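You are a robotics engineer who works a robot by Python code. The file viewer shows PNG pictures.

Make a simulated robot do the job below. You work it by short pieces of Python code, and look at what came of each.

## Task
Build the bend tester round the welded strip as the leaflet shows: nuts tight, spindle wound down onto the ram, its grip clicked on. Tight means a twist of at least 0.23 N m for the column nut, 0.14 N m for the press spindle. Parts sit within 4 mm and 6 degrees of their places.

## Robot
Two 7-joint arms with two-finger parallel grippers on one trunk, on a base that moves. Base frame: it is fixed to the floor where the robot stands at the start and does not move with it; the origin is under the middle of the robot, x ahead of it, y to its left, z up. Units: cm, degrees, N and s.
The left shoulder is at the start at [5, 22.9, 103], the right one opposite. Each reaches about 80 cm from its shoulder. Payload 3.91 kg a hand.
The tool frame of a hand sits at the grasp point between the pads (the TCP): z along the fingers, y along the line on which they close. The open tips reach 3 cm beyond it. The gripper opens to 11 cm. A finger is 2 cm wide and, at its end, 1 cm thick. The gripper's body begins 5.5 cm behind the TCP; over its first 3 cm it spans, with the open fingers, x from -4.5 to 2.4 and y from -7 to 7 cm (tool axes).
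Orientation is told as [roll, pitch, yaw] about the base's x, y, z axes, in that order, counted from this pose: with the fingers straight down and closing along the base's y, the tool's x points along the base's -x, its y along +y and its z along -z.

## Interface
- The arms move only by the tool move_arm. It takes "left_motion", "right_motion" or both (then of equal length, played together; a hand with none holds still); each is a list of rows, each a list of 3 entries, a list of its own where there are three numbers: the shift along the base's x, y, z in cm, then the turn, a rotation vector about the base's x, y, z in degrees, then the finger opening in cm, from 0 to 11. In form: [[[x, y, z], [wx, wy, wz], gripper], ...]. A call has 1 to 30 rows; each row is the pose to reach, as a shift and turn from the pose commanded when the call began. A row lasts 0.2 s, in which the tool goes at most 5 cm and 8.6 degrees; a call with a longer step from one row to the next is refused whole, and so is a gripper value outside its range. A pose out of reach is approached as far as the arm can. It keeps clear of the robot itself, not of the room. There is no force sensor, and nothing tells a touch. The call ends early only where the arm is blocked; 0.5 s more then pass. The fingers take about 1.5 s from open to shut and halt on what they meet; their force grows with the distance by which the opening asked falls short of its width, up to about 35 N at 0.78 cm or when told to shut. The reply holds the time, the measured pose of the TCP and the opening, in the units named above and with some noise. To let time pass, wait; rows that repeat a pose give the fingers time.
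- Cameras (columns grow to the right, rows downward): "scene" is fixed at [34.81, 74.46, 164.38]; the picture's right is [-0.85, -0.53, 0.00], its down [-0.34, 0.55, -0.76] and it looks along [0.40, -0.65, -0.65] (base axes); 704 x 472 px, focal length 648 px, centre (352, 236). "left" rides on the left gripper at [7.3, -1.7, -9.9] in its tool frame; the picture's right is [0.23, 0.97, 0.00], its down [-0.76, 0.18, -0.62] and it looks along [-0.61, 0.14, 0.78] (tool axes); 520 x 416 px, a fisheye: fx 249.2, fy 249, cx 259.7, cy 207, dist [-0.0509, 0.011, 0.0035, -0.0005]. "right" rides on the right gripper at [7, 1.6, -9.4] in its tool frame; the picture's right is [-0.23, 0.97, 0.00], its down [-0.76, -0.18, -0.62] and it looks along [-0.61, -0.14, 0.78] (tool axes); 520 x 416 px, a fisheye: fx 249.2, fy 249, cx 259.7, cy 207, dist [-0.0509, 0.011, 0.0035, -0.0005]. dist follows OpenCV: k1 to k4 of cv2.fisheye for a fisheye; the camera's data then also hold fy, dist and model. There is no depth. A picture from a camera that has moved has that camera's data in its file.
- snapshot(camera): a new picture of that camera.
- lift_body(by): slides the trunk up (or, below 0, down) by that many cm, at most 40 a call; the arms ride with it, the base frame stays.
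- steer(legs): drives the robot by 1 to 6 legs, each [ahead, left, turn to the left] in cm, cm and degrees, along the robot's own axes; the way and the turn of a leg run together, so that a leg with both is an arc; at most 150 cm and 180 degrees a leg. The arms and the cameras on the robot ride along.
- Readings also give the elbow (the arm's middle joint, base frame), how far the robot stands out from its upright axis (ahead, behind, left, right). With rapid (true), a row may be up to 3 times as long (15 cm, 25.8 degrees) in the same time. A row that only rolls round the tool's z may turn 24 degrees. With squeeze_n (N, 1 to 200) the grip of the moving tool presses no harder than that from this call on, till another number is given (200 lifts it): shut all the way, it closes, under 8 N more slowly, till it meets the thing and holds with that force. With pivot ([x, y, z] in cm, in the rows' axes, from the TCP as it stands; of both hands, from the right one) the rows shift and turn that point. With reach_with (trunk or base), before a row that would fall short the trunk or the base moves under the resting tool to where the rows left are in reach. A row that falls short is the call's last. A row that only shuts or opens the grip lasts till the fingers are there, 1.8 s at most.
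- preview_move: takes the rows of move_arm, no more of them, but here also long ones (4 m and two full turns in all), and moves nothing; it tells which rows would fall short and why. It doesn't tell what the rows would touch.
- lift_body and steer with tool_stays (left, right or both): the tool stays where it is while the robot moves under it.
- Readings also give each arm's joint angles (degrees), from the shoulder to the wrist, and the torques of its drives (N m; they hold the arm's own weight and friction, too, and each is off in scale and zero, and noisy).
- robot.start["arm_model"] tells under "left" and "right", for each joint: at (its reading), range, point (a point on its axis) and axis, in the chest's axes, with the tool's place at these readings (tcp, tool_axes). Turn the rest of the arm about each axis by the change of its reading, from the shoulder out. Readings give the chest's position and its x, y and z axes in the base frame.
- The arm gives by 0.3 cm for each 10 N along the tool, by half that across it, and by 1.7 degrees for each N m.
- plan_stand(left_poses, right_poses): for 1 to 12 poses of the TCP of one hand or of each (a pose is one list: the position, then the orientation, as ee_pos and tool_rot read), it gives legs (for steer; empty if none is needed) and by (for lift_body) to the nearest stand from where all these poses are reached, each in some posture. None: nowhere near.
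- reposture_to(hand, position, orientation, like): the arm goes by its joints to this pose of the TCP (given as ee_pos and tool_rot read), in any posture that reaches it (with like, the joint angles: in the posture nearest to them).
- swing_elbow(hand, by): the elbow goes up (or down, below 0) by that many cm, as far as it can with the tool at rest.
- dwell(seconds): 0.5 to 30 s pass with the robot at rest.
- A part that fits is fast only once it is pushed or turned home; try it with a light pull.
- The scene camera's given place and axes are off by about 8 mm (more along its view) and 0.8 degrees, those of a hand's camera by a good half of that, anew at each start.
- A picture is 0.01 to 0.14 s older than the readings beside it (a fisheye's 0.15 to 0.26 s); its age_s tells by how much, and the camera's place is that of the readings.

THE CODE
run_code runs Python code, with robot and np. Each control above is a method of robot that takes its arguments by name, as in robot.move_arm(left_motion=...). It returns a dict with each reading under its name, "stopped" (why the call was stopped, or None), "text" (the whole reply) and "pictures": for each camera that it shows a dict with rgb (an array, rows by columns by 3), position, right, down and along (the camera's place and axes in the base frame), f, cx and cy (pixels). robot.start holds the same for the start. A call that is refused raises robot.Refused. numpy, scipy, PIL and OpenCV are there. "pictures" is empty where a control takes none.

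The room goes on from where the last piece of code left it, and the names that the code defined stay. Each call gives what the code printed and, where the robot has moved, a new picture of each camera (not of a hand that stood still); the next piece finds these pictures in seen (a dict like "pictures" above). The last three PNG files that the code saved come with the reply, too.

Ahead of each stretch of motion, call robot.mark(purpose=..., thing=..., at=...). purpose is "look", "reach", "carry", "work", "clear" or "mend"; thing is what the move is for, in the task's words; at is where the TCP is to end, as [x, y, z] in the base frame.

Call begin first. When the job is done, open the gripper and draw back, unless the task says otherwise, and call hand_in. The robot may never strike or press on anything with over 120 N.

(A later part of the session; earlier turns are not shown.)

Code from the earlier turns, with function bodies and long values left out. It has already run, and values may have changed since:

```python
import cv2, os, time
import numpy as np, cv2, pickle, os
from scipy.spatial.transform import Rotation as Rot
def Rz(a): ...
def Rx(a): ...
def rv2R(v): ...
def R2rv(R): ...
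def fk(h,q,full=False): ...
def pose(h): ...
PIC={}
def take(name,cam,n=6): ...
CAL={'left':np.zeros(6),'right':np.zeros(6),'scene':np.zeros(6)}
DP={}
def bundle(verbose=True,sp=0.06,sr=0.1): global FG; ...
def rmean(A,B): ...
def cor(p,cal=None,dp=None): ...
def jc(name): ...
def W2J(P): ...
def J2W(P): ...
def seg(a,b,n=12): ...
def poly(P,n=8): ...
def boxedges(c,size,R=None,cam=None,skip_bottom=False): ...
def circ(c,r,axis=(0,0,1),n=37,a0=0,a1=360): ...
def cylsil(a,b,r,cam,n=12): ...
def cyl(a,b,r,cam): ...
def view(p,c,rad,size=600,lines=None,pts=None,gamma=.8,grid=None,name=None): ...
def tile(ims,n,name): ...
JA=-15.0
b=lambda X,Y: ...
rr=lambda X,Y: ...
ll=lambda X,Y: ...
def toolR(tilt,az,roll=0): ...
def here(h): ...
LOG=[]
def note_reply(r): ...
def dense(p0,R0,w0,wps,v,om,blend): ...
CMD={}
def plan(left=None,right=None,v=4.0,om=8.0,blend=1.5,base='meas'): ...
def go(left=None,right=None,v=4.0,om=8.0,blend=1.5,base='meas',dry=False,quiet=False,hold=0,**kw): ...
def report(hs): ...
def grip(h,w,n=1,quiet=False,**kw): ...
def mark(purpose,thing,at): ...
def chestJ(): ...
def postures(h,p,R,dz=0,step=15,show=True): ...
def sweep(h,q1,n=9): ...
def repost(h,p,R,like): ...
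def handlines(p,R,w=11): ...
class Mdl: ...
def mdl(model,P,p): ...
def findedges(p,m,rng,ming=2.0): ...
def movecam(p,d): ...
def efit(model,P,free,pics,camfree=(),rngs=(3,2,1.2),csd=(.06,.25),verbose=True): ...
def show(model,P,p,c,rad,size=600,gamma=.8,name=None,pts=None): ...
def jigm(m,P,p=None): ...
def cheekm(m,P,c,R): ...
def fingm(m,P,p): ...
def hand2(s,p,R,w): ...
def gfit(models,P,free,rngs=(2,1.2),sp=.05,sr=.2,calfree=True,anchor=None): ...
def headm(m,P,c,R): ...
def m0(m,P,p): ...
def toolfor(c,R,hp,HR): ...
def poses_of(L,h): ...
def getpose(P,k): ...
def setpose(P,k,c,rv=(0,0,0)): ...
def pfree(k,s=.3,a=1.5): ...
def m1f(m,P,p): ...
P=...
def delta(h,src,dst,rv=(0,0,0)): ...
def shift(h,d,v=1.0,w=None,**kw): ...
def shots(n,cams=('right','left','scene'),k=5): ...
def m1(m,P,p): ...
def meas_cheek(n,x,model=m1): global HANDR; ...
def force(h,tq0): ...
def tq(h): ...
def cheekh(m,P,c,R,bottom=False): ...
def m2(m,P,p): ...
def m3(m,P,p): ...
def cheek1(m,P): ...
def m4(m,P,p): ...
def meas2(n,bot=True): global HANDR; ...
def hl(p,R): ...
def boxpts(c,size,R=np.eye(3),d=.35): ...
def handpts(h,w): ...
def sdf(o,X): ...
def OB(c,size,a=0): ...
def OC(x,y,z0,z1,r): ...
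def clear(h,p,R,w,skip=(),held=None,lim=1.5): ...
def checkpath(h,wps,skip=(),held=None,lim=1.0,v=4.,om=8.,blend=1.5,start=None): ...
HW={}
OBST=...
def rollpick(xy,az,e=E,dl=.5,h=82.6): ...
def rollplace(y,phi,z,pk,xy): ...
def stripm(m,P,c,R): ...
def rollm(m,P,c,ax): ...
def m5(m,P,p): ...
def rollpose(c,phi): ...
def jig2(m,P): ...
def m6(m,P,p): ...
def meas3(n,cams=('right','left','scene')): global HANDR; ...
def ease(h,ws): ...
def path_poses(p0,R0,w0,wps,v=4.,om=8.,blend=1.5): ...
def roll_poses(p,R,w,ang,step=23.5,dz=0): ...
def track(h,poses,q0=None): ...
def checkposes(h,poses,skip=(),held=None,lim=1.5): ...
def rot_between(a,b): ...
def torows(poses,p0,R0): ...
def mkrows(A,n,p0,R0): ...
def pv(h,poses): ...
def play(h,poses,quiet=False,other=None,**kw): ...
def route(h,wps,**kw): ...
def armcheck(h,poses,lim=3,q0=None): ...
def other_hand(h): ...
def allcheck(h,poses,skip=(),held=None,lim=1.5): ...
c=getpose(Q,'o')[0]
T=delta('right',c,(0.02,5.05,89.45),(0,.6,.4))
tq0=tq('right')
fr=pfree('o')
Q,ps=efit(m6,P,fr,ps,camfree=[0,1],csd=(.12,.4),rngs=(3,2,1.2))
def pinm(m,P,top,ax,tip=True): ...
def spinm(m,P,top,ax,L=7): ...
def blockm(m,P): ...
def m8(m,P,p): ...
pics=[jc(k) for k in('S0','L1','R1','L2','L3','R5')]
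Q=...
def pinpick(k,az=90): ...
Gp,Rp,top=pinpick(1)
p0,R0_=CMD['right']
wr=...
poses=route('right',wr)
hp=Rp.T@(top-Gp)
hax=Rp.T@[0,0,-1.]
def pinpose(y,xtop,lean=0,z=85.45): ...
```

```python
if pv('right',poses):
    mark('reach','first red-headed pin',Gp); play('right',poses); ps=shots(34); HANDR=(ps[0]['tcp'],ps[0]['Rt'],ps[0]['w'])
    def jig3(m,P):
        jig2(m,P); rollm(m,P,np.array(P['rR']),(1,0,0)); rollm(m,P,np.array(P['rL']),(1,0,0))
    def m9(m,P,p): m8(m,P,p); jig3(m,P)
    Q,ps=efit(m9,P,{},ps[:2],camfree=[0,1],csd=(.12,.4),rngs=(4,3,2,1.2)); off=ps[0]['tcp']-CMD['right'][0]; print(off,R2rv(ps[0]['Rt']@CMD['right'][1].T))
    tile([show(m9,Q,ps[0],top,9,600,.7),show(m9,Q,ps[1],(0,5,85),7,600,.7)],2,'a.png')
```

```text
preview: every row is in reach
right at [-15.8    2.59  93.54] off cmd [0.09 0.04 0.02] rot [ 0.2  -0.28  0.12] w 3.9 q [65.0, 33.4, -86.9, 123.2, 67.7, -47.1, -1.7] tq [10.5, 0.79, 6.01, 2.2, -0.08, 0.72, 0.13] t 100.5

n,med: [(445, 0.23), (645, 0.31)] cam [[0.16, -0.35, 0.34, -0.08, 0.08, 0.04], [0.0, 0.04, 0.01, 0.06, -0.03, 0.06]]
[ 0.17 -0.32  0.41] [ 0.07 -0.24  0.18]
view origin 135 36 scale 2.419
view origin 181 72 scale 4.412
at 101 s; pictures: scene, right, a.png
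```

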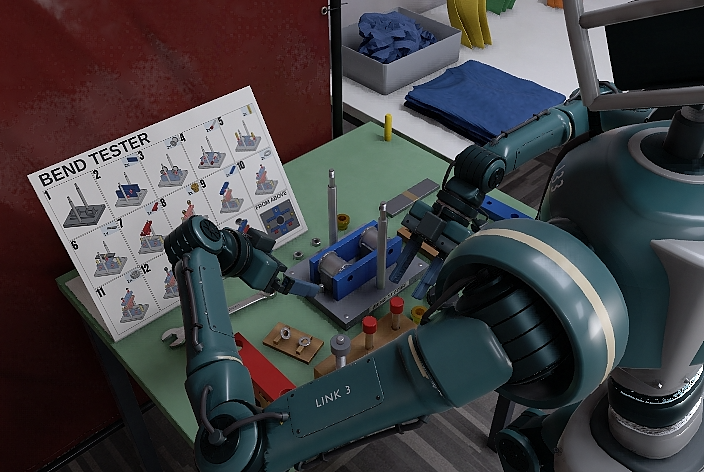

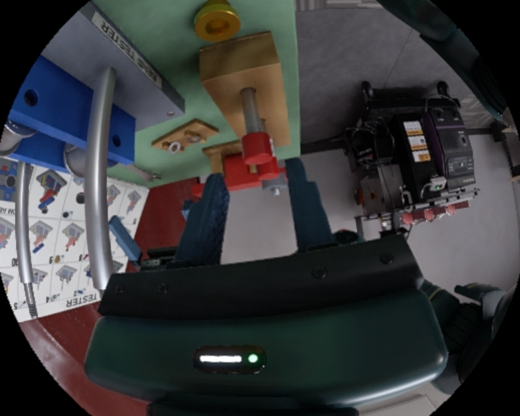

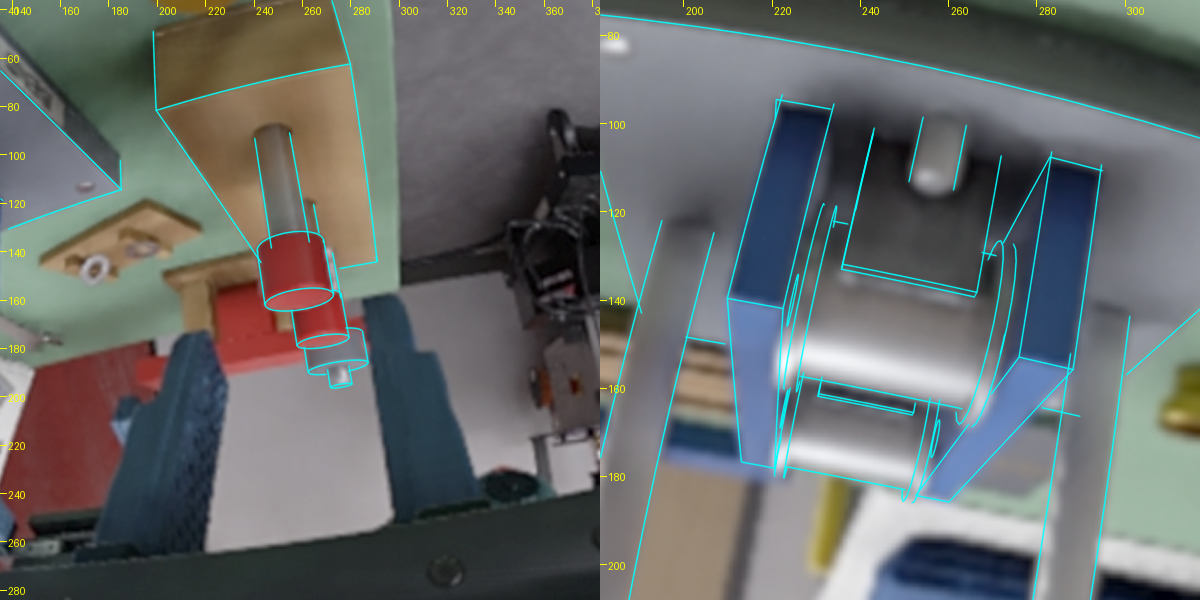

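```python
P.update(cNx=-3.08,cFx=3.07,cy=0.,cz=86.79)
def world(m,P,p):
    t=p['st']['clock']; jigm(m,P); m8(m,P,p); headm(m,P,np.array([P['hx'],P['hy'],P['hz']]),Rz(P['ha'])); stripm(m,P,np.array([P['px'],P['py'],P['pz']]),Rz(P['pa']))
    for k in'12': m.cyl((P['s%sx'%k],P['s%sy'%k],80.3),(P['s%sx'%k],P['s%sy'%k],P['sz']-.4),P['sr'],cb=False)
    m.box((-6.4,-18,80.8),(18,10,1.3),Rz(-1.4),False)
    if t<21: cheekh(m,P,np.array([P['k1x'],P['k1y'],P['kz']]),Rz(P['k1a']))
    if t<45: cheekh(m,P,np.array([P['k2x'],P['k2y'],P['kz']]),Rz(P['k2a']))
    if t>38: cheekh(m,P,np.array([P['cFx'],P['cy'],P['cz']]),Rz(90))
    if t>54: cheekh(m,P,np.array([P['cNx'],P['cy'],P['cz']]),Rz(90))
    if t<63: rollm(m,P,np.array([P['rAx'],P['rAy'],P['rz']-P['rl']/2]),(0,0,1))
    if t<88: rollm(m,P,np.array([P['rBx'],P['rBy'],P['rz']-P['rl']/2]),(0,0,1))
    if t>72: m.cyl((-2.3,-4.9,85.35),(2.3,-4.9,85.35),2.3,sil=False,cb=False)
    if t>96: m.cyl((-2.3,4.9,85.35),(2.3,4.9,85.35),2.3,sil=False,cb=False)
    if 'tcp' in p:
        if p['cam']=='right' and (63<t<72 or 88<t<96): m.cyl(p['tcp']+p['Rt']@[-2.3,0,3.1],p['tcp']+p['Rt']@[2,0,1.8],2.4,sil=False,cb=False)
        else: fingm(m,P,p)
names=['S0','R1','L1','R2','L2','R3','L3','R16','R23','R25','R28','R29','R31','R33','R34','L34']
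for k in names:
    if k not in DP and k[0]!='S':
        p=jc(k); _,(q,)=efit(world,P,{},[p],camfree=[0],csd=(.12,.4),rngs=(4,3,2),verbose=False); DP[k]=np.r_[Rz(JA)@(q['tcp']-p['tcp']),Rz(JA)@R2rv(q['Rt']@p['Rt'].T)]
free={k:.15 for k in 'bw bl sx cx ry wy wh ty kl jx jy jz k1x k1y k2x k2y kz hx hy hz hl hd cNx cFx cy cz khy khz p1x p1y p2x p2y pzt phl bz bx by bwx bwy spx spy spz spc sph px py pz pl pw rAx rAy rBx rBy rz s1x s1y s2x s2y'.split()}
free.update(ja=.5,k1a=1,k2a=1,ha=1,pa=1,fw=.03,fy=.03,fz=.03,khr=.05,psr=.05,cr=.03,cr2=.03)
t0=time.time(); Pold=dict(P); CALold={k:v.copy() for k,v in CAL.items()}
P=gfit({k:world for k in names},P,free,rngs=(1.5,1.2),sp=.08,sr=.2); print(time.time()-t0)
```

```text
bw=16.94(0.02) bl=20.96(0.02) sx=3.11(0.01) cx=6.19(0.01) ry=5.13(0.01) wy=2.30(0.01) wh=3.52(0.01) ty=8.49(0.01) kl=15.93(0.02) jx=-0.02(0.02) jy=0.09(0.02) jz=81.90(0.03) k1x=-6.32(0.03) k1y=-15.30(0.02) k2x=-6.44(0.03) k2y=-20.91(0.02) kz=86.63(0.03) hx=-10.62(0.03) hy=-33.55(0.03) hz=81.85(0.03) hl=16.29(0.02) hd=6.18(0.02) cNx=-3.08(0.02) cFx=3.08(0.02) cy=0.09(0.02) cz=86.79(0.03) khy=4.98(0.01) khz=1.33(0.01) p1x=-15.89(0.03) p1y=6.37(0.03) p2x=-15.87(0.03) p2y=12.35(0.03) pzt=90.01(0.03) phl=1.80(0.02) bz=83.91(0.03) bx=-15.89(0.03) by=12.33(0.03) bwx=5.97(0.02) bwy=17.95(0.04) spx=-15.89(0.03) spy=18.28(0.03) spz=90.96(0.03) spc=90.09(0.03) sph=1.59(0.02) px=9.16(0.03) py=-24.30(0.03) pz=80.79(0.03) pl=14.94(0.03) pw=3.88(0.02) rAx=2.23(0.03) rAy=-30.33(0.03) rBx=10.56(0.03) rBy=-35.25(0.03) rz=84.67(0.03) s1x=0.42(0.03) s1y=-34.90(0.03) s2x=28.78(0.04) s2y=-37.49(0.04) ja=0.01(0.04) k1a=-1.43(0.08) k2a=-1.40(0.08) ha=2.53(0.11) pa=90.05(0.13) fw=0.96(0.00) fy=0.07(0.01) fz=2.97(0.02) khr=0.61(0.01) psr=0.60(0.01) cr=0.79(0.00) cr2=0.49(0.00)
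left [ 0.49 -0.07 -0.11 -0.09  0.15 -0.14] +- [0.03 0.03 0.03 0.09 0.09 0.06]
right [ 0.31 -0.31 -1.65 -0.31  0.2  -0.35] +- [0.01 0.02 0.03 0.06 0.06 0.05]
scene [-1.04  0.01  0.65 -0.45 -0.2  -0.03] +- [0.11 0.12 0.12 0.06 0.05 0.05]
S0 1509 0.20 None
R1 1477 0.25 [-0.02  0.   -0.06  0.07  0.12  0.01]
L1 1309 0.27 [ 0.01  0.04  0.06 -0.07  0.08 -0.04]
R2 1064 0.20 [ 0.09  0.04  0.09 -0.14 -0.41  0.74]
L2 1242 0.26 [ 0.01 -0.03 -0.06 -0.05 -0.04 -0.12]
R3 912 0.20 [-0.01 -0.   -0.07  0.02  0.02 -0.04]
L3 950 0.32 [ 0.01  0.04 -0.01 -0.09  0.09  0.03]
R16 781 0.20 [ 0.05  0.07  0.    0.04  0.06 -0.08]
R23 500 0.26 [ 0.1   0.09 -0.12  0.07 -0.01 -0.08]
R25 535 0.19 [-0.03  0.05 -0.05  0.04  0.11  0.01]
R28 910 0.32 [-0.1   0.1  -0.12  0.04 -0.03 -0.09]
R29 823 0.27 [-0.09  0.05  0.13 -0.01  0.08  0.03]
R31 438 0.26 [-0.12 -0.07 -0.05  0.07 -0.   -0.14]
R33 321 0.18 [-0.05 -0.27 -0.04  0.21 -0.15 -0.  ]
R34 445 0.19 [ 0.08 -0.28  0.29 -0.04 -0.09 -0.01]
L34 662 0.28 [ 0.03  0.05 -0.01  0.07 -0.03  0.09]
37.38288426399231
at 101 s; pictures: none, as the robot has not moved
```

```python
print([(k,PIC[k]['age_s']) for k in('R34','R33','R31','R2','L34','S34')])
r=robot.snapshot(camera='right'); print({k:v for k,v in r.items() if k!='pictures'},r['pictures']['right']['position'],PIC['R34']['position'],seen['right']['position'],seen['right']['age_s'])
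take('R34b','right')
for k in('R34','R34b'):
    p=jc(k) if k!='R34' else None
DP.pop('R34')
for k in('R34','R34b'):
    _,(q,)=efit(world,P,{},[jc(k)],camfree=[0],csd=(.2,.4),rngs=(4,3,2,1.2)); print(q['tcp']-CMD['right'][0])
L=LOG[-1]; A=np.array(L['chest axes']).T; pf,Rf=fk('right',L['right_joint angles']); print(W2J(np.array(L['chest position'])+A@pf)-CMD['right'][0],L['chest position'],L['robot x, y, heading'])
```

```text
[('R34', 0.205), ('R33', 0.206), ('R31', 0.224), ('R2', 0.221), ('L34', 0.182), ('S34', 0.024)]
{'stopped': None, 'text': 'taken', 'taken': ''} [61.52 -2.85 95.27] [61.52 -2.85 95.27] [61.52 -2.85 95.27] 0.205

n,med: [(446, 0.18)] cam [[0.15, -0.26, 0.3, -0.01, -0.06, 0.02]]
[ 0.16 -0.23  0.37]

n,med: [(440, 0.18)] cam [[0.15, -0.26, 0.29, 0.0, -0.07, 0.03]]
[ 0.16 -0.23  0.37]
[-0.05  0.15  0.11] [33.79, 11.26, 117.91] [33.68, 11.21, -14.7]
at 101 s; pictures: none, as the robot has not moved
```

```python
note_reply(robot.dwell(seconds=0.5)); take('R35','right'); report(['right'])
_,(q,)=efit(world,P,{},[jc('R35')],camfree=[0],csd=(.2,.4),rngs=(4,3,2,1.2)); off=q['tcp']-CMD['right'][0]; print(off,R2rv(q['Rt']@CMD['right'][1].T))
```

```text
right at [-15.8    2.55  93.58] off cmd [0.08 0.01 0.06] rot [ 0.2  -0.28  0.12] w 3.9 q [65.0, 33.5, -86.9, 123.3, 67.6, -47.2, -1.6] tq [11.03, 1.09, 6.02, 2.19, -0.02, 0.67, 0.1] t 101.0

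n,med: [(422, 0.2)] cam [[0.11, -0.01, -0.12, -0.04, 0.01, -0.01]]
[ 0.12 -0.   -0.02] [ 0.1  -0.33  0.1 ]
at 101 s; pictures: scene
```

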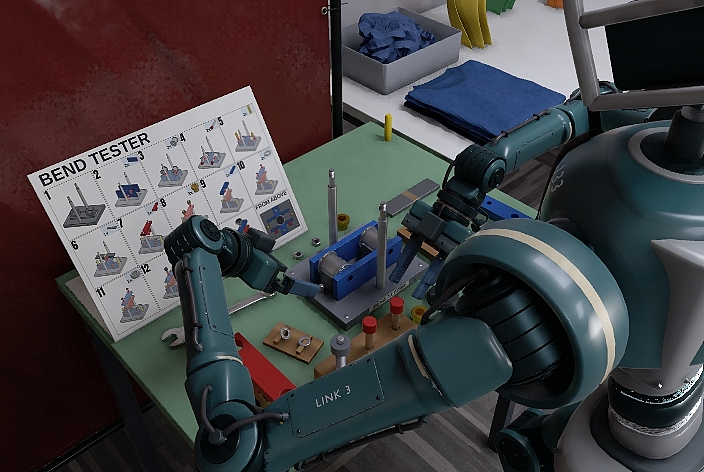

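```python
lib16=r'''
def path_poses(p0,R0,w0,wps,v=4.,om=8.,blend=1.5,ease=True):
    A=dense(np.asarray(p0,float),R0,w0,wps,v,om,blend); T=(len(A)-1)/20; tail=[.55,.25,.05] if ease else []
    n=max(1,int(np.ceil(T-sum(tail)-.02))); st=np.array([1.]*n+tail); out=[]
    for t in np.cumsum(st)/st.sum()*(len(A)-1):
        i=min(int(t),len(A)-2); a=A[i]+(A[i+1]-A[i])*(t-i); out.append((a[:3],Rot.from_quat(a[3:7]).as_matrix(),a[7]))
    return out
def mv(h,wps,quiet=False,sq=None,**kw):
    return play(h,route(h,wps,**kw),quiet=quiet,**({'squeeze_n':sq} if sq else {}))
def shift(h,d,v=1.0,w=None,**kw):
    p,R=CMD[h]; return mv(h,[(p+np.asarray(d,float),R,w)],v=v,blend=1,**kw)
'''
open('/workdir/lib16.py','w').write(lib16); exec(lib16)
Gp,Rp,top=pinpick(1)
mv('right',[(Gp-off,Rp,3.3)],v=1.4,quiet=True)
grip('right',0); HW['right']=2.1
take('R36','right'); take('L36','left')
Q,(r36,l36)=efit(world,P,{'p1x':.1,'p1y':.1},[jc('R36'),jc('L36')],camfree=[0,1],csd=(.15,.4),rngs=(3,2,1.2)); print(r36['tcp']-Gp,R2rv(r36['Rt']@Rp.T))
top=np.array([Q['p1x'],Q['p1y'],Q['pzt']]); hp=r36['Rt'].T@(top-r36['tcp']); hax=r36['Rt'].T@[0,0,-1.]; print(hp,hax)
tile([show(world,Q,r36,top,4,500,.7),show(world,Q,l36,top,4,500,.7)],2,'a.png')
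```

```text
right at [-15.87   4.86  91.2 ] off cmd [ 0.14 -0.   -0.05] rot [ 0.2  -0.21 -0.01] w 2.06 q [62.4, 28.7, -88.5, 119.1, 63.1, -46.3, -0.2] tq [10.52, 0.31, 5.96, 2.52, 0.0, 0.65, 0.08] t 103.3
p1x=-15.90(0.02) p1y=6.40(0.04)
n,med: [(288, 0.2), (642, 0.27)] cam [[0.03, -0.0, -0.09, -0.13, -0.04, 0.04], [0.01, 0.05, -0.01, 0.09, -0.05, 0.1]]
[ 0.01  0.03 -0.05] [ 0.03 -0.3   0.09]
[-0.25  0.03  1.91] [0.71 0.01 0.71]
view origin 190 124 scale 3.788
view origin 57 122 scale 6.757
at 103 s; pictures: scene, right, a.png
```

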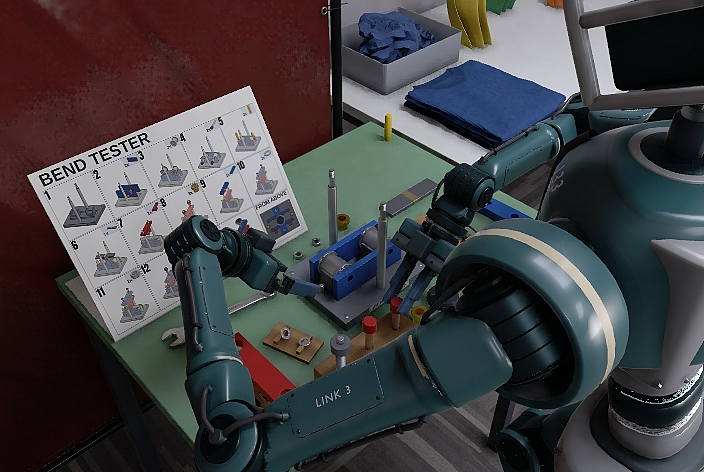

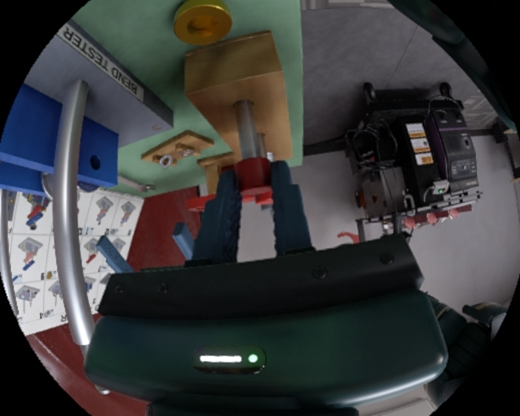

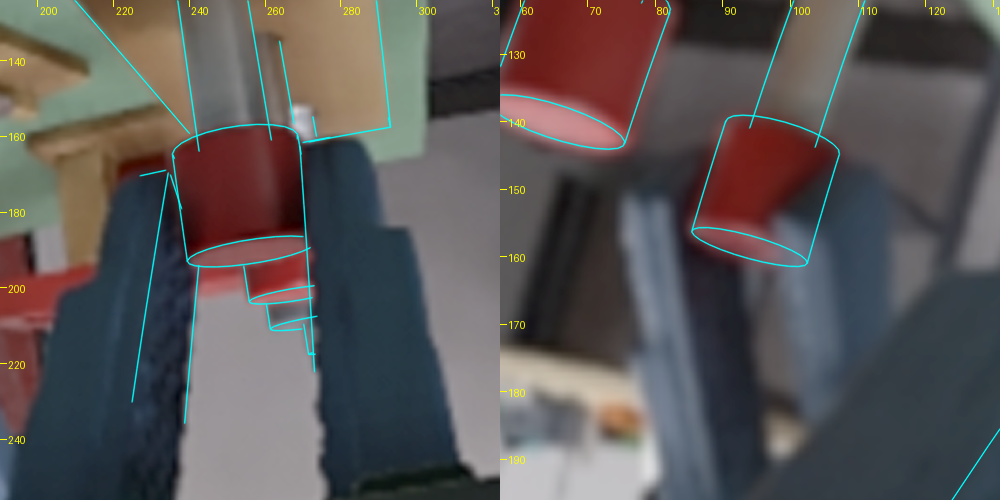

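```python
def pinheld(): return np.vstack([circ(hp+hax*t,1.05 if t<1.9 else .6,hax,9) for t in np.linspace(0,9.8,12)])
def pinpose(y,xtop,z=85.46,lean=0):
    R=Rx(lean)@toolR(45,0,180); R=rot_between(R@hax,np.array([1.,0,0]))@R; return np.array([xtop,y,z])-R@hp,R
del OBST['pin1']
p0,R0_=CMD['right']; H=pinpose(-4.89,-14.5); print(R2rv(H[1]@R0_.T))
mid=rv2R(R2rv(H[1]@R0_.T)*.6)@R0_
wr=[(p0+[0,0,5.2],R0_,0,2),((-18,-1,96),mid,0),(H[0]+[-1,0,3],H[1],0),(H[0],H[1],0,1.5)]
poses=route('right',wr); q=allcheck('right',poses,held=pinheld(),lim=2)
```

```text
[-69.12 -69.48  69.51]
clearances [(-1.54, 'held', 'block', 0), (0.65, 'held', 'table', 0), (1.02, 'held', 'cheekN', 22)]
24 rows; joint margin (11.1, 16, [94.0, 4.0, -118.0, 133.0, 46.0, -92.0, -32.0]) err 0.00 end [  90.   -0. -131.  128.   33.  -95.  -37.] forearm {}
at 103 s; pictures: none, as the robot has not moved
```

```python
def world2(m,P,p):
    jigm(m,P); blockm(m,P); spinm(m,P,np.array([P['spx'],P['spy'],P['spz']]),(0,0,-1))
    if P.get('pin2in',1): pinm(m,P,np.array([P['p2x'],P['p2y'],P['pzt']]),(0,0,-1))
    for k in'NF': cheekh(m,P,np.array([P['c%sx'%k],P['cy'],P['cz']]),Rz(90))
    for y in(-4.85,4.98): m.cyl((-2.3,y,85.35),(2.3,y,85.35),2.3,sil=False,cb=False)
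    if p['cam']!='right': m.hand(*HANDR)
def m10(m,P,p):
    world2(m,P,p); c,R=getpose(P,'o'); pinm(m,P,c,R[:,0])
def measpin(n,cams=('right','left','scene'),rngs=(4,3,2,1.2)):
    global HANDR
    ps=shots(n,cams); HANDR=(ps[0]['tcp'],ps[0]['Rt'],ps[0]['w']); a=ps[0]['Rt']@hax
    setpose(P,'o',ps[0]['tcp']+ps[0]['Rt']@hp,np.degrees(np.cross([1,0,0],a)))
    fr=pfree('o',.2,1.5); del fr['oa']
    Q,ps=efit(m10,P,fr,ps,camfree=[i for i,c in enumerate(cams) if c!='scene'],csd=(.12,.3),rngs=rngs)
    c,R=getpose(Q,'o'); print('tcp-cmd',ps[0]['tcp']-CMD['right'][0],R2rv(ps[0]['Rt']@CMD['right'][1].T),'tip',c+R[:,0]*(P['phl']+P['psl']),'hp',ps[0]['Rt'].T@(c-ps[0]['tcp']),ps[0]['Rt'].T@R[:,0]); return Q,ps
if pv('right',poses):
    mark('carry','first red-headed pin',H[0]+[9,0,0]); play('right',poses)
    Q,ps=measpin(37); c=(-8,-4.9,85.4)
    tile([show(m10,Q,ps[0],c,7,600,.65),show(m10,Q,ps[1],c,7,600,.65),show(m10,Q,ps[2],c,7,600,.65)],3,'a.png')
```

```text
preview: every row is in reach
right at [-15.56  -4.82  86.95] off cmd [ 0.11  0.05 -0.03] rot [-0.07  0.37  0.23] w 2.06 q [93.2, -3.1, -132.4, 128.0, 35.2, -91.6, -33.5] tq [11.07, 1.27, 4.45, 1.42, -0.59, -0.67, 0.03] t 108.2
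ox=-14.41(0.02) oy=-4.67(0.02) oz=85.47(0.04) ob=0.12(0.37) oc=0.33(0.15)
n,med: [(475, 0.21), (463, 0.26), (676, 0.21)] cam [[-0.04, 0.19, -0.01, -0.04, -0.04, -0.02], [0.0, 0.06, 0.0, 0.12, -0.06, 0.09]]
tcp-cmd [ 0.13  0.21 -0.09] [-0.11  0.3   0.31] tip [-4.81 -4.61 85.45] hp [-0.2   0.02  1.81] [0.71 0.   0.7 ]
view origin 145 -1 scale 2.970
view origin 136 109 scale 6.122
view origin 368 223 scale 7.500
at 108 s; pictures: scene, right, a.png
```

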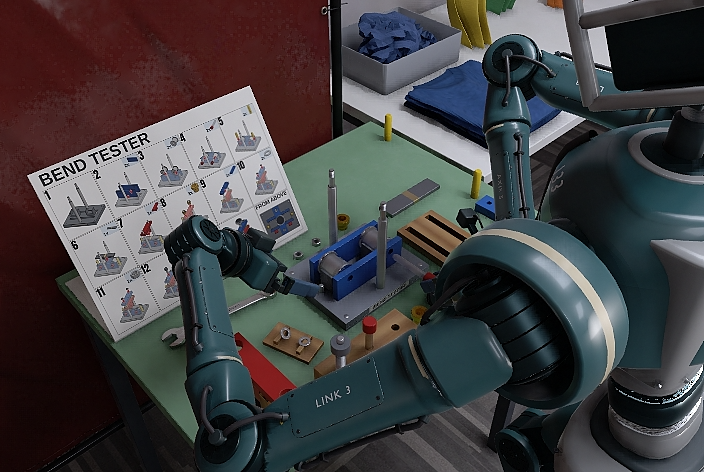

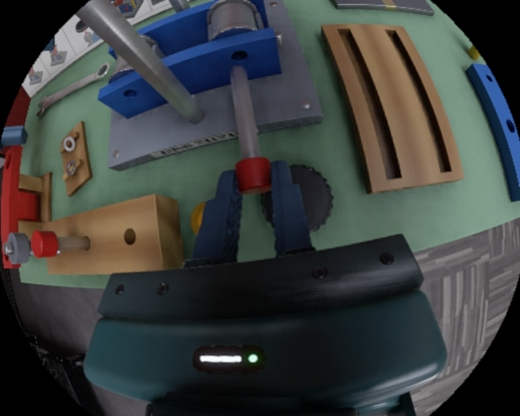

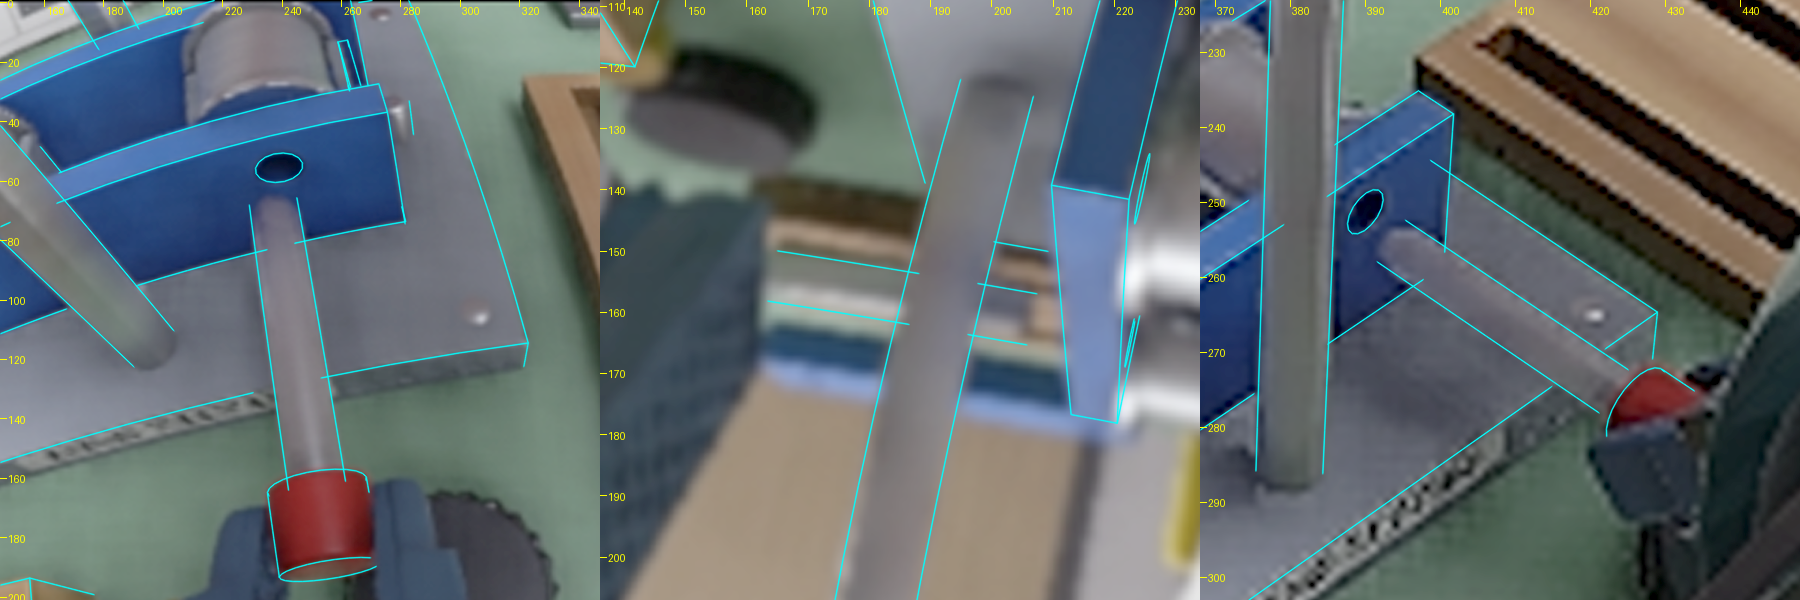

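```python
P['psl']=7.75; c,R=getpose(Q,'o'); tip=c+R[:,0]*9.55; hp=ps[0]['Rt'].T@(c-ps[0]['tcp']); hax=ps[0]['Rt'].T@R[:,0]
T=delta('right',tip,(-4.4,-4.89,85.46),(0,-.1,-.3)); tq0=tq('right')
mark('work','first red-headed pin',T[0]+[8.4,0,0])
mv('right',[(T[0],T[1],0,.35),(T[0]+[1.3,0,0],T[1],0,.35)],blend=1); print(force('right',tq0))
Q,ps=measpin(38)
```

```text
right at [-13.81  -4.97  87.01] off cmd [0.1  0.12 0.03] rot [-0.07  0.47  0.43] w 2.06 q [94.5, -1.2, -132.6, 126.7, 34.8, -88.6, -35.4] tq [10.48, 0.6, 4.25, 0.68, -0.64, -0.79, 0.12] t 110.1
[ 0.16 -2.39  3.39  0.27  0.59  0.39]
ox=-12.70(0.02) oy=-4.94(0.02) oz=85.53(0.04) ob=0.69(0.40) oc=0.27(0.17)
n,med: [(471, 0.22), (489, 0.28), (644, 0.21)] cam [[-0.0, 0.13, -0.01, -0.0, -0.0, 0.03], [0.01, 0.05, 0.0, 0.11, -0.06, 0.09]]
tcp-cmd [0.07 0.14 0.04] [-0.05  0.42  0.59] tip [-3.14 -4.9  85.41] hp [-0.23  0.    1.87] [0.7  0.01 0.71]
at 110 s; pictures: scene, right
```

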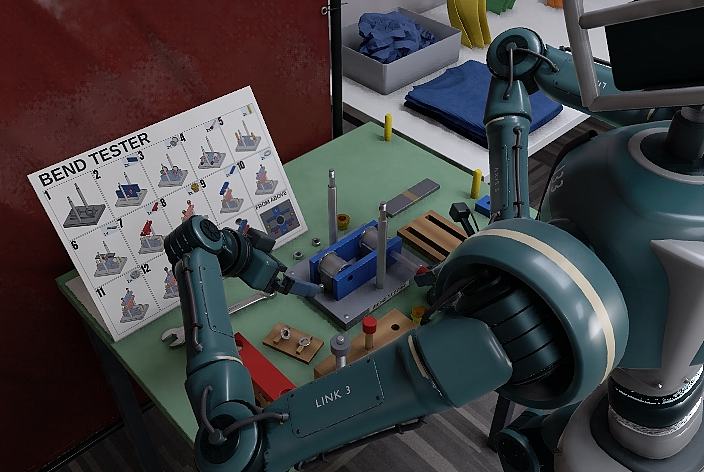

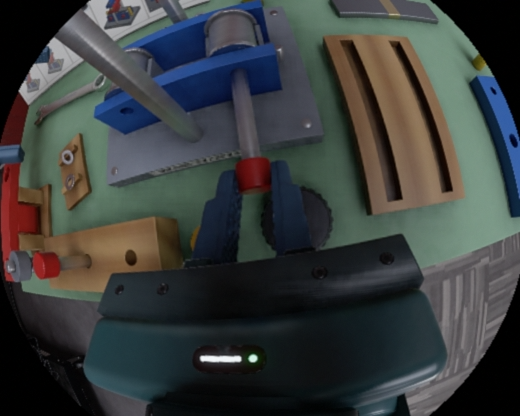

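```python
shift('right',(1.6,0.02,-.03),v=.4); print(force('right',tq0))
Q,ps=measpin(39)
```

```text
right at [-12.15  -5.1   86.9 ] off cmd [ 0.16 -0.04 -0.05] rot [-0.07  0.37  0.53] w 2.06 q [95.5, 0.1, -132.9, 124.8, 34.6, -85.7, -37.4] tq [11.05, 0.74, 4.53, 0.23, -0.66, -0.74, 0.08] t 111.8
[-1.8  -3.25  2.71  0.38  0.22  0.44]
ox=-11.01(0.01) oy=-4.95(0.02) oz=85.43(0.03) ob=0.13(0.41) oc=0.06(0.21)
n,med: [(473, 0.23), (497, 0.28), (635, 0.21)] cam [[0.06, 0.2, 0.08, 0.05, 0.04, -0.0], [0.0, 0.03, -0.0, 0.17, -0.04, 0.01]]
tcp-cmd [ 0.13  0.1  -0.01] [-0.04  0.41  0.53] tip [-1.46 -4.94 85.41] hp [-0.23 -0.    1.9 ] [0.71 0.01 0.7 ]
at 112 s; pictures: scene, right
```

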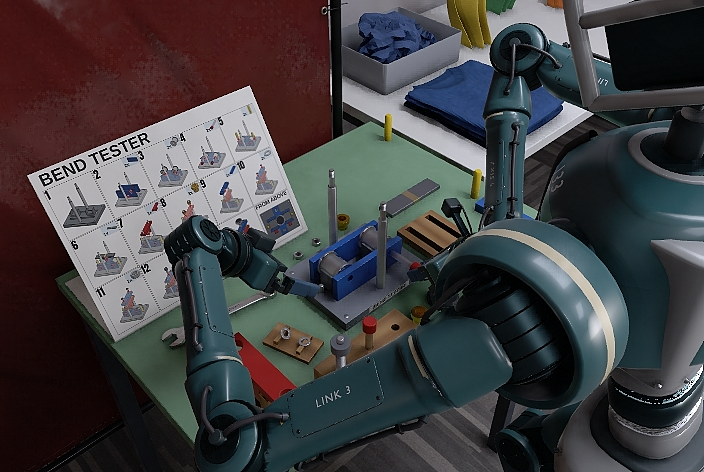

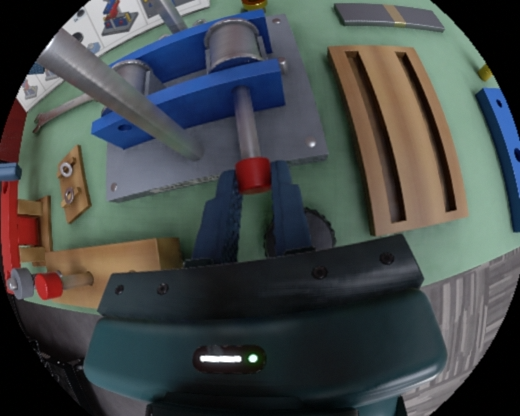

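```python
p,R=CMD['right']
mv('right',[(p+[3.4,.03,0],R,0,1.0),(p+[4.65,.04,0],R,0,.4)],blend=1); print(force('right',tq0))
Q,ps=measpin(40)
```

```text
right at [-7.59 -5.05 87.  ] off cmd [ 0.07 -0.02  0.05] rot [-0.07  0.17  0.13] w 2.06 q [95.8, 4.4, -131.5, 118.8, 34.1, -79.8, -44.6] tq [13.54, 1.55, 5.23, -1.94, -1.13, -1.21, 0.09] t 113.9
[-8.36 -4.53  0.55  0.54 -0.25  0.62]
ox=-6.55(0.01) oy=-4.95(0.02) oz=85.51(0.03) ob=0.03(0.58) oc=-0.00(0.64)
n,med: [(353, 0.32), (468, 0.29), (619, 0.26)] cam [[-0.05, 0.09, -0.09, 0.01, -0.07, 0.13], [-0.04, 0.05, 0.02, 0.11, -0.05, 0.06]]
tcp-cmd [-0.03  0.09 -0.03] [-0.05  0.11  0.32] tip [ 3.   -4.95 85.5 ] hp [-0.19  0.01  1.8 ] [0.71 0.01 0.71]
at 114 s; pictures: scene, right
```

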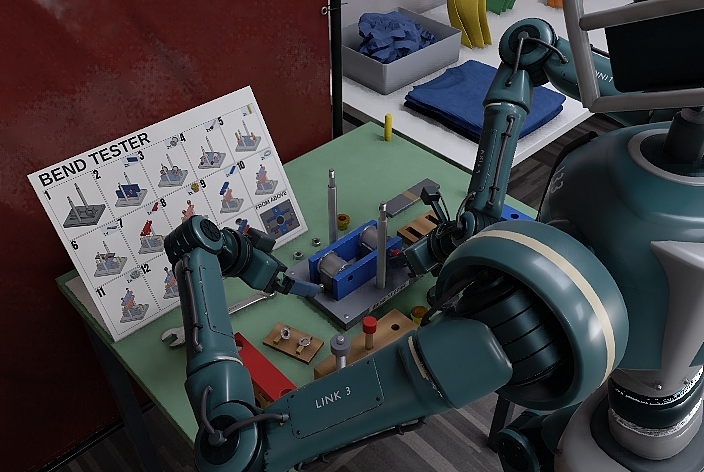

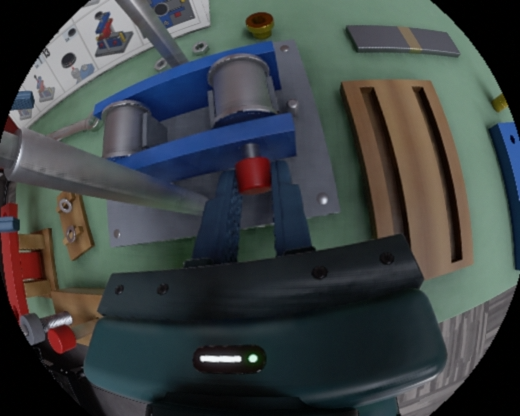

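```python
shift('right',(1.65,0,0),v=.4); print(force('right',tq0))
Q,ps=measpin(41)
c=(-4.5,-4.9,85.4); tile([view(ps[0],c,4,500,gamma=.65),view(ps[1],(0,-5,85.4),7,500,gamma=.65),view(ps[2],c,5,500,gamma=.65)],3,'a.png')
```

```text
right at [-6.42 -4.85 86.96] off cmd [-0.41  0.18  0.01] rot [-0.14  0.27  0.26] w 2.06 q [96.2, 5.0, -131.4, 116.9, 34.5, -77.6, -46.3] tq [15.95, 3.28, 5.13, -4.47, -1.96, -1.37, 0.07] t 115.6
[-16.66  -3.15   0.96   0.07  -0.58   0.11]
ox=-5.40(0.02) oy=-4.93(0.02) oz=85.52(0.05) ob=-0.22(0.63) oc=-0.13(0.79)
n,med: [(293, 0.37), (474, 0.33), (606, 0.28)] cam [[-0.03, 0.07, -0.14, 0.21, 0.04, -0.05], [-0.01, -0.08, -0.01, 0.14, -0.04, -0.15]]
tcp-cmd [-0.49  0.13 -0.15] [0.08 0.29 0.18] tip [ 4.15 -4.96 85.55] hp [-0.12  0.04  1.69] [0.71 0.01 0.7 ]
view origin 188 111 scale 3.788
view origin 191 118 scale 5.000
view origin 365 226 scale 8.929
at 116 s; pictures: scene, right, a.png
```

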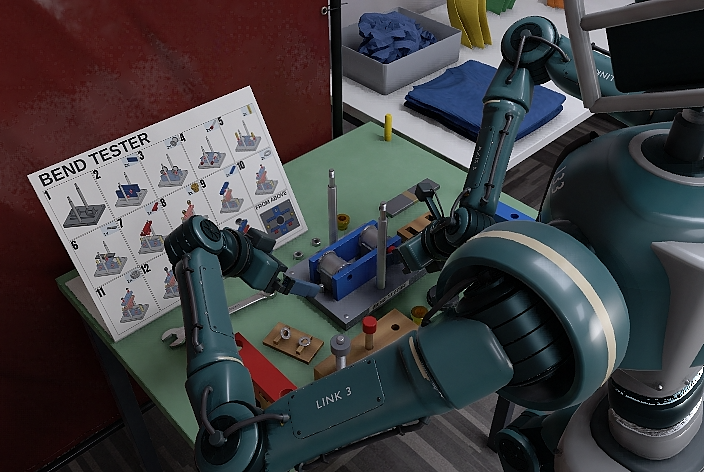

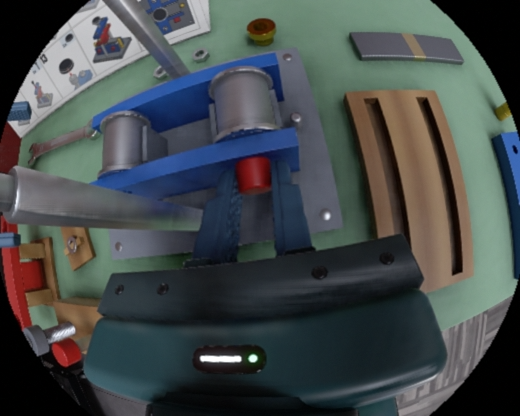

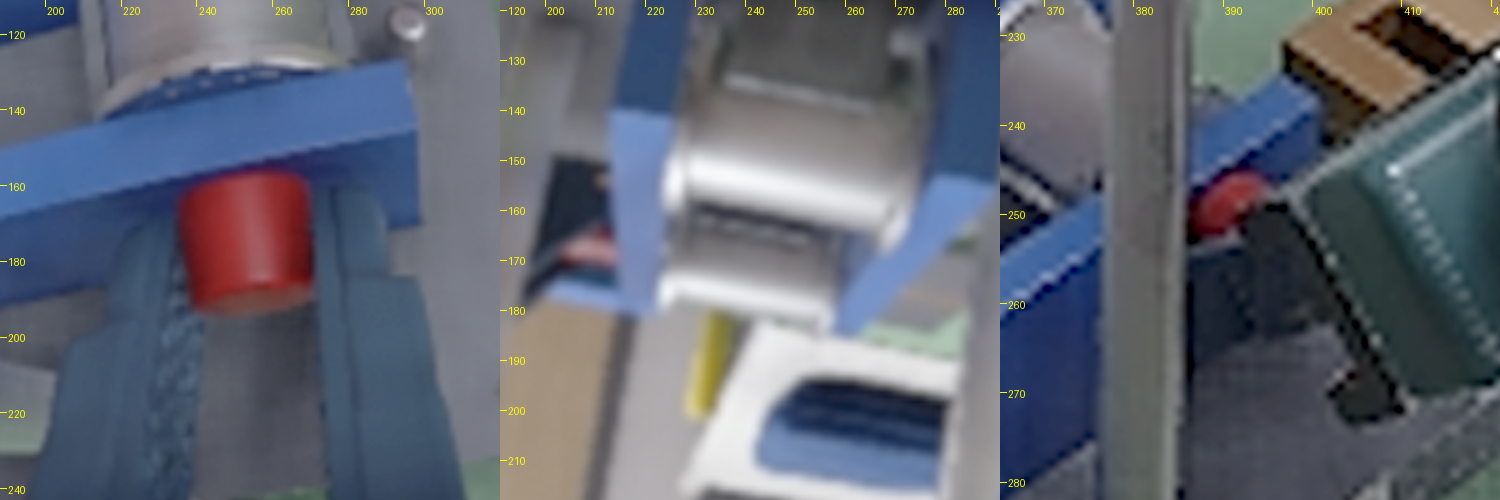

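```python
shift('right',(-1.25,0,0),v=.5); print(force('right',tq0))
Q,ps=measpin(42)
c=(-4.5,-4.9,85.4); tile([view(ps[0],c,4,400,gamma=.65),view(ps[2],c,5,400,gamma=.65)],2,'a.png')
```

```text
right at [-6.97 -5.03 87.  ] off cmd [ 0.29 -0.    0.05] rot [-0.07  0.17  0.33] w 2.06 q [95.9, 4.8, -131.5, 118.0, 33.9, -78.9, -45.4] tq [12.34, 0.84, 5.08, 0.75, -0.48, -0.83, 0.13] t 116.9
[-1.41 -1.9  -1.86  0.31 -0.36  0.44]
ox=-5.85(0.01) oy=-4.96(0.02) oz=85.52(0.04) ob=-0.21(0.62) oc=0.41(0.73)
n,med: [(331, 0.28), (461, 0.3), (608, 0.26)] cam [[0.07, 0.1, -0.09, -0.03, -0.11, 0.01], [-0.01, 0.0, -0.05, 0.14, -0.02, -0.01]]
tcp-cmd [ 0.28  0.08 -0.05] [-0.11  0.    0.34] tip [ 3.71 -4.89 85.56] hp [-0.18  0.02  1.77] [ 0.71 -0.    0.71]
view origin 187 105 scale 3.077
view origin 365 226 scale 7.143
at 117 s; pictures: scene, right, a.png
```

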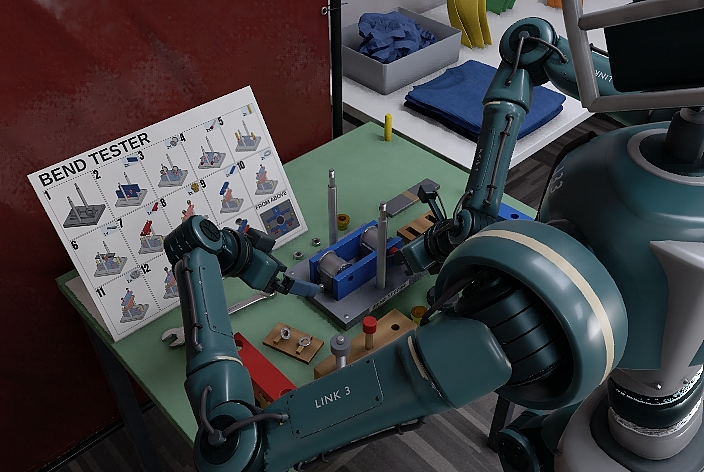

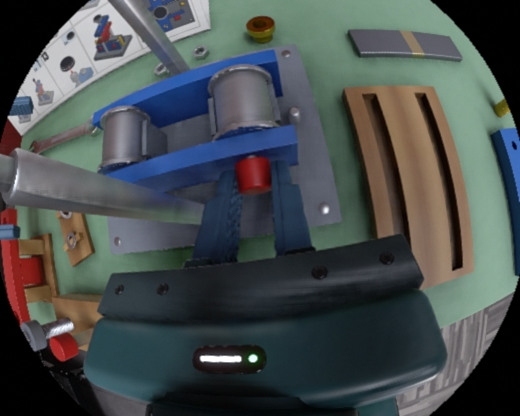

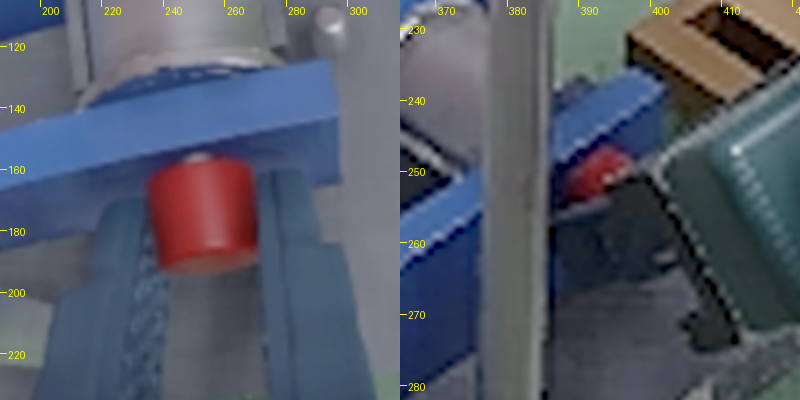

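```python
shift('right',(2.0,0,0),v=.6); print(force('right',tq0)); take('R43','right')
shift('right',(-1.9,0,0),v=.7); print(force('right',tq0))
Q,ps=measpin(44)
c=(-4.5,-4.9,85.4); tile([view(jc('R43'),c,4,400,gamma=.65),view(ps[0],c,4,400,gamma=.65)],2,'a.png')
```

```text
right at [-6.37 -4.83 87.03] off cmd [-1.1   0.2   0.08] rot [-0.14  1.17  0.06] w 2.06 q [96.3, 5.3, -131.1, 116.6, 35.3, -76.7, -47.3] tq [18.99, 5.18, 4.9, -9.13, -3.16, -2.21, 0.01] t 118.4
[-29.13  -4.45   3.72   0.14  -0.48   0.1 ]
right at [-6.95 -4.96 86.88] off cmd [ 0.21  0.06 -0.07] rot [-0.    0.27  0.3 ] w 2.06 q [95.8, 5.0, -131.3, 117.9, 34.0, -78.8, -45.8] tq [12.0, 0.63, 5.1, 0.66, -0.57, -0.84, 0.12] t 119.7
[-1.32 -2.72 -0.91  0.38 -0.16  0.5 ]
ox=-5.72(0.01) oy=-4.93(0.02) oz=85.46(0.04) ob=-0.58(0.61) oc=-0.84(0.68)
n,med: [(353, 0.31), (477, 0.32), (613, 0.25)] cam [[0.18, 0.1, -0.04, -0.04, -0.11, -0.01], [-0.04, -0.05, -0.03, 0.15, 0.03, -0.09]]
tcp-cmd [ 0.31  0.09 -0.08] [-0.11  0.18  0.31] tip [ 3.83 -5.07 85.55] hp [-0.2  0.   1.8] [0.72 0.02 0.7 ]
view origin 189 113 scale 3.077
view origin 187 107 scale 3.077
at 120 s; pictures: scene, a.png
```

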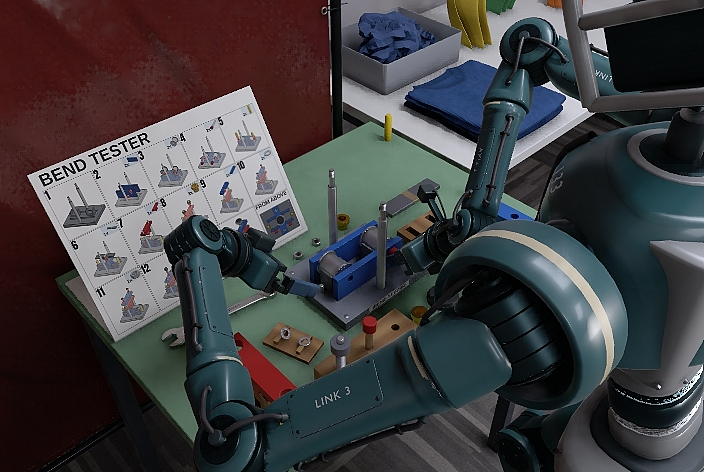

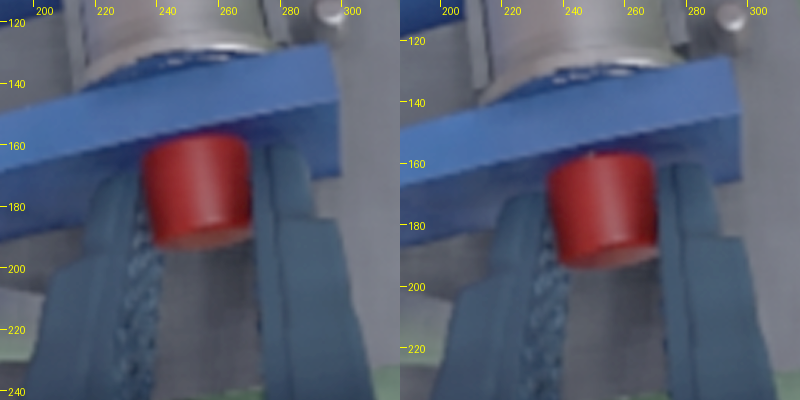

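```python
shift('right',(0.85,0,0),v=.5); print(force('right',tq0))
mark('clear','first red-headed pin',CMD['right'][0]+[-4,0,4])
grip('right',2.9,quiet=True); HW['right']=0
OBST['pinR']=('c',(-5.45,-4.9,85.46),(-3.6,-4.9,85.46),1.05)
Gp,Rp,top=pinpick(2); p0,R0_=CMD['right']; mid=rv2R(R2rv(Rp@R0_.T)*.5)@R0_
wr=[(p0+[-3,0,2.2],R0_,2.9,2),((-16,0,95),mid,3.6),(Gp-6*Rp[:,2]+[0,0,.5],Rp,3.6),(Gp-3.0*Rp[:,2],Rp,3.6,2)]
poses=route('right',wr); q=allcheck('right',poses,lim=2)
if pv('right',poses):
    mark('reach','second red-headed pin',Gp); play('right',poses); ps=shots(45); HANDR=(ps[0]['tcp'],ps[0]['Rt'],ps[0]['w'])
    def m11(m,P,p): world2(m,P,p); c,R=getpose(P,'o'); pinm(m,P,c,R[:,0])
    setpose(P,'o',(-5.45,-4.9,85.46))
    Q,ps=efit(m11,P,{'ox':.3,'p2x':.1,'p2y':.1},ps,camfree=[0,1],csd=(.12,.3),rngs=(3,2,1.2)); off=ps[0]['tcp']-CMD['right'][0]; print(off,R2rv(ps[0]['Rt']@CMD['right'][1].T))
```

```text
right at [-6.51 -4.98 87.1 ] off cmd [-0.2   0.05  0.15] rot [-0.    0.57  0.2 ] w 2.06 q [96.0, 5.4, -131.2, 117.1, 34.4, -77.6, -46.6] tq [14.13, 2.73, 4.49, -2.34, -1.12, -1.19, 0.04] t 120.8
[-10.68  -1.35   0.69   0.18  -0.57   0.18]
clearances [(0.23, 'finger', 'cheekN', 0), (0.27, 'finger', 'pinR', 0), (1.18, 'finger', 'colN', 0), (1.61, 'finger', 'rollR', 0), (1.7, 'finger', 'pin2', 21), (1.97, 'body', 'colN', 0)]
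23 rows; joint margin (16.6, 0, [96.0, 6.0, -130.0, 118.0, 34.0, -79.0, -47.0]) err 0.00 end [ 63.  21. -85. 116.  62. -52.   3.] forearm {}
preview: every row is in reach
right at [-15.74   8.86  93.48] off cmd [0.13 0.16 0.12] rot [-0.1  -0.35  0.15] w 3.55 q [66.9, 21.1, -89.3, 115.6, 63.2, -47.6, 5.3] tq [10.82, -0.85, 6.19, 1.63, -0.15, 0.72, 0.07] t 126.2
ox=-5.44(0.04) p2x=-15.88(0.01) p2y=12.38(0.02)
n,med: [(271, 0.22), (486, 0.28), (512, 0.28)] cam [[0.15, -0.07, -0.09, -0.15, 0.04, 0.1], [0.03, -0.03, -0.04, 0.1, -0.03, 0.14]]
[ 0.23  0.02 -0.03] [-0.29 -0.42  0.24]
at 126 s; pictures: scene, right
```

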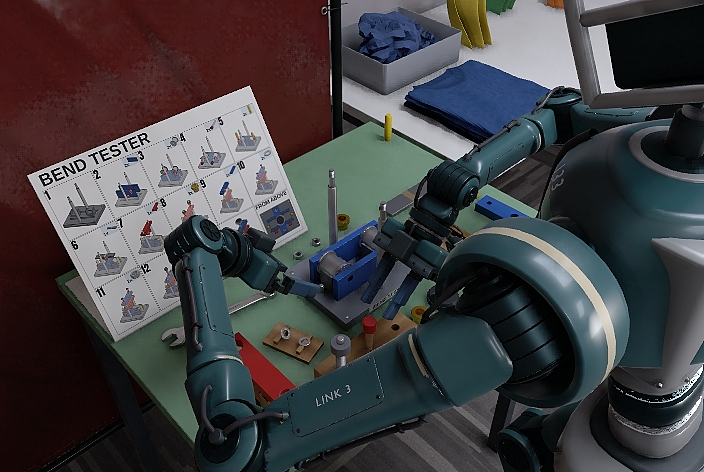

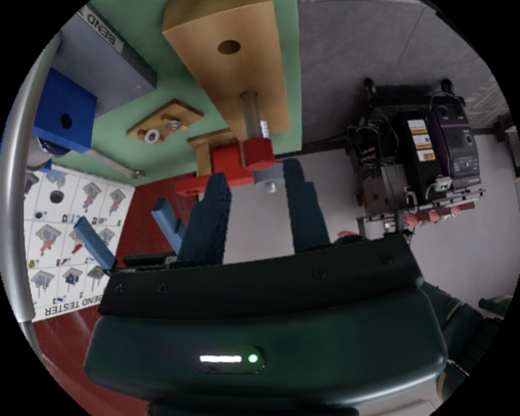

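```python
P.update(p2x=Q['p2x'],p2y=Q['p2y']); Gp,Rp,top=pinpick(2); Gp=Gp+[0,-.1,0]
mv('right',[(Gp-off*[.7,1,1],Rp,3.2)],v=1.4,quiet=True)
grip('right',0); HW['right']=2.1
take('R46','right'); HANDR=(*here('right'),2.1)
Q,(r46,)=efit(world2,P,{'p2x':.1,'p2y':.1},[jc('R46')],camfree=[0],csd=(.15,.4),rngs=(3,2,1.2)); print(r46['tcp']-Gp,R2rv(r46['Rt']@Rp.T))
top=np.array([Q['p2x'],Q['p2y'],Q['pzt']]); hp=r46['Rt'].T@(top-r46['tcp']); hax=r46['Rt'].T@[0,0,-1.]; print(hp,hax)
del OBST['pin2']; P['pin2in']=0
p0,R0_=CMD['right']; H=pinpose(5.07-.15,-14.2,85.7); mid=rv2R(R2rv(H[1]@R0_.T)*.55)@R0_
wr=[(p0+[0,0,5.2],R0_,0,2),((-19,7,96.5),mid,0),(H[0]+[-1.5,0,3],H[1],0),(H[0],H[1],0,1.5)]
poses=route('right',wr); q=allcheck('right',poses,held=pinheld(),lim=2)
```

```text
right at [-16.    10.79  91.22] off cmd [ 0.04  0.05 -0.05] rot [ 0.1  -0.14  0.26] w 2.09 q [64.4, 17.3, -90.7, 111.4, 60.1, -46.2, 5.5] tq [11.15, -0.87, 6.34, 2.2, -0.08, 0.66, 0.06] t 128.3
p2x=-15.89(0.02) p2y=12.41(0.05)
n,med: [(226, 0.2)] cam [[0.13, -0.04, -0.08, -0.03, 0.03, 0.12]]
[-0.02 -0.02 -0.03] [ 0.02 -0.23  0.34]
[-0.34 -0.01  2.03] [0.71 0.   0.71]
clearances [(-1.53, 'held', 'block', 0), (0.62, 'finger', 'block', 22), (0.64, 'held', 'table', 0), (0.72, 'held', 'cheekN', 22)]
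24 rows; joint margin (4.2, 19, [96.0, -19.0, -125.0, 114.0, 49.0, -89.0, -36.0]) err 0.00 end [  93.  -18. -126.  112.   46.  -89.  -37.] forearm {}
at 128 s; pictures: scene, right
```

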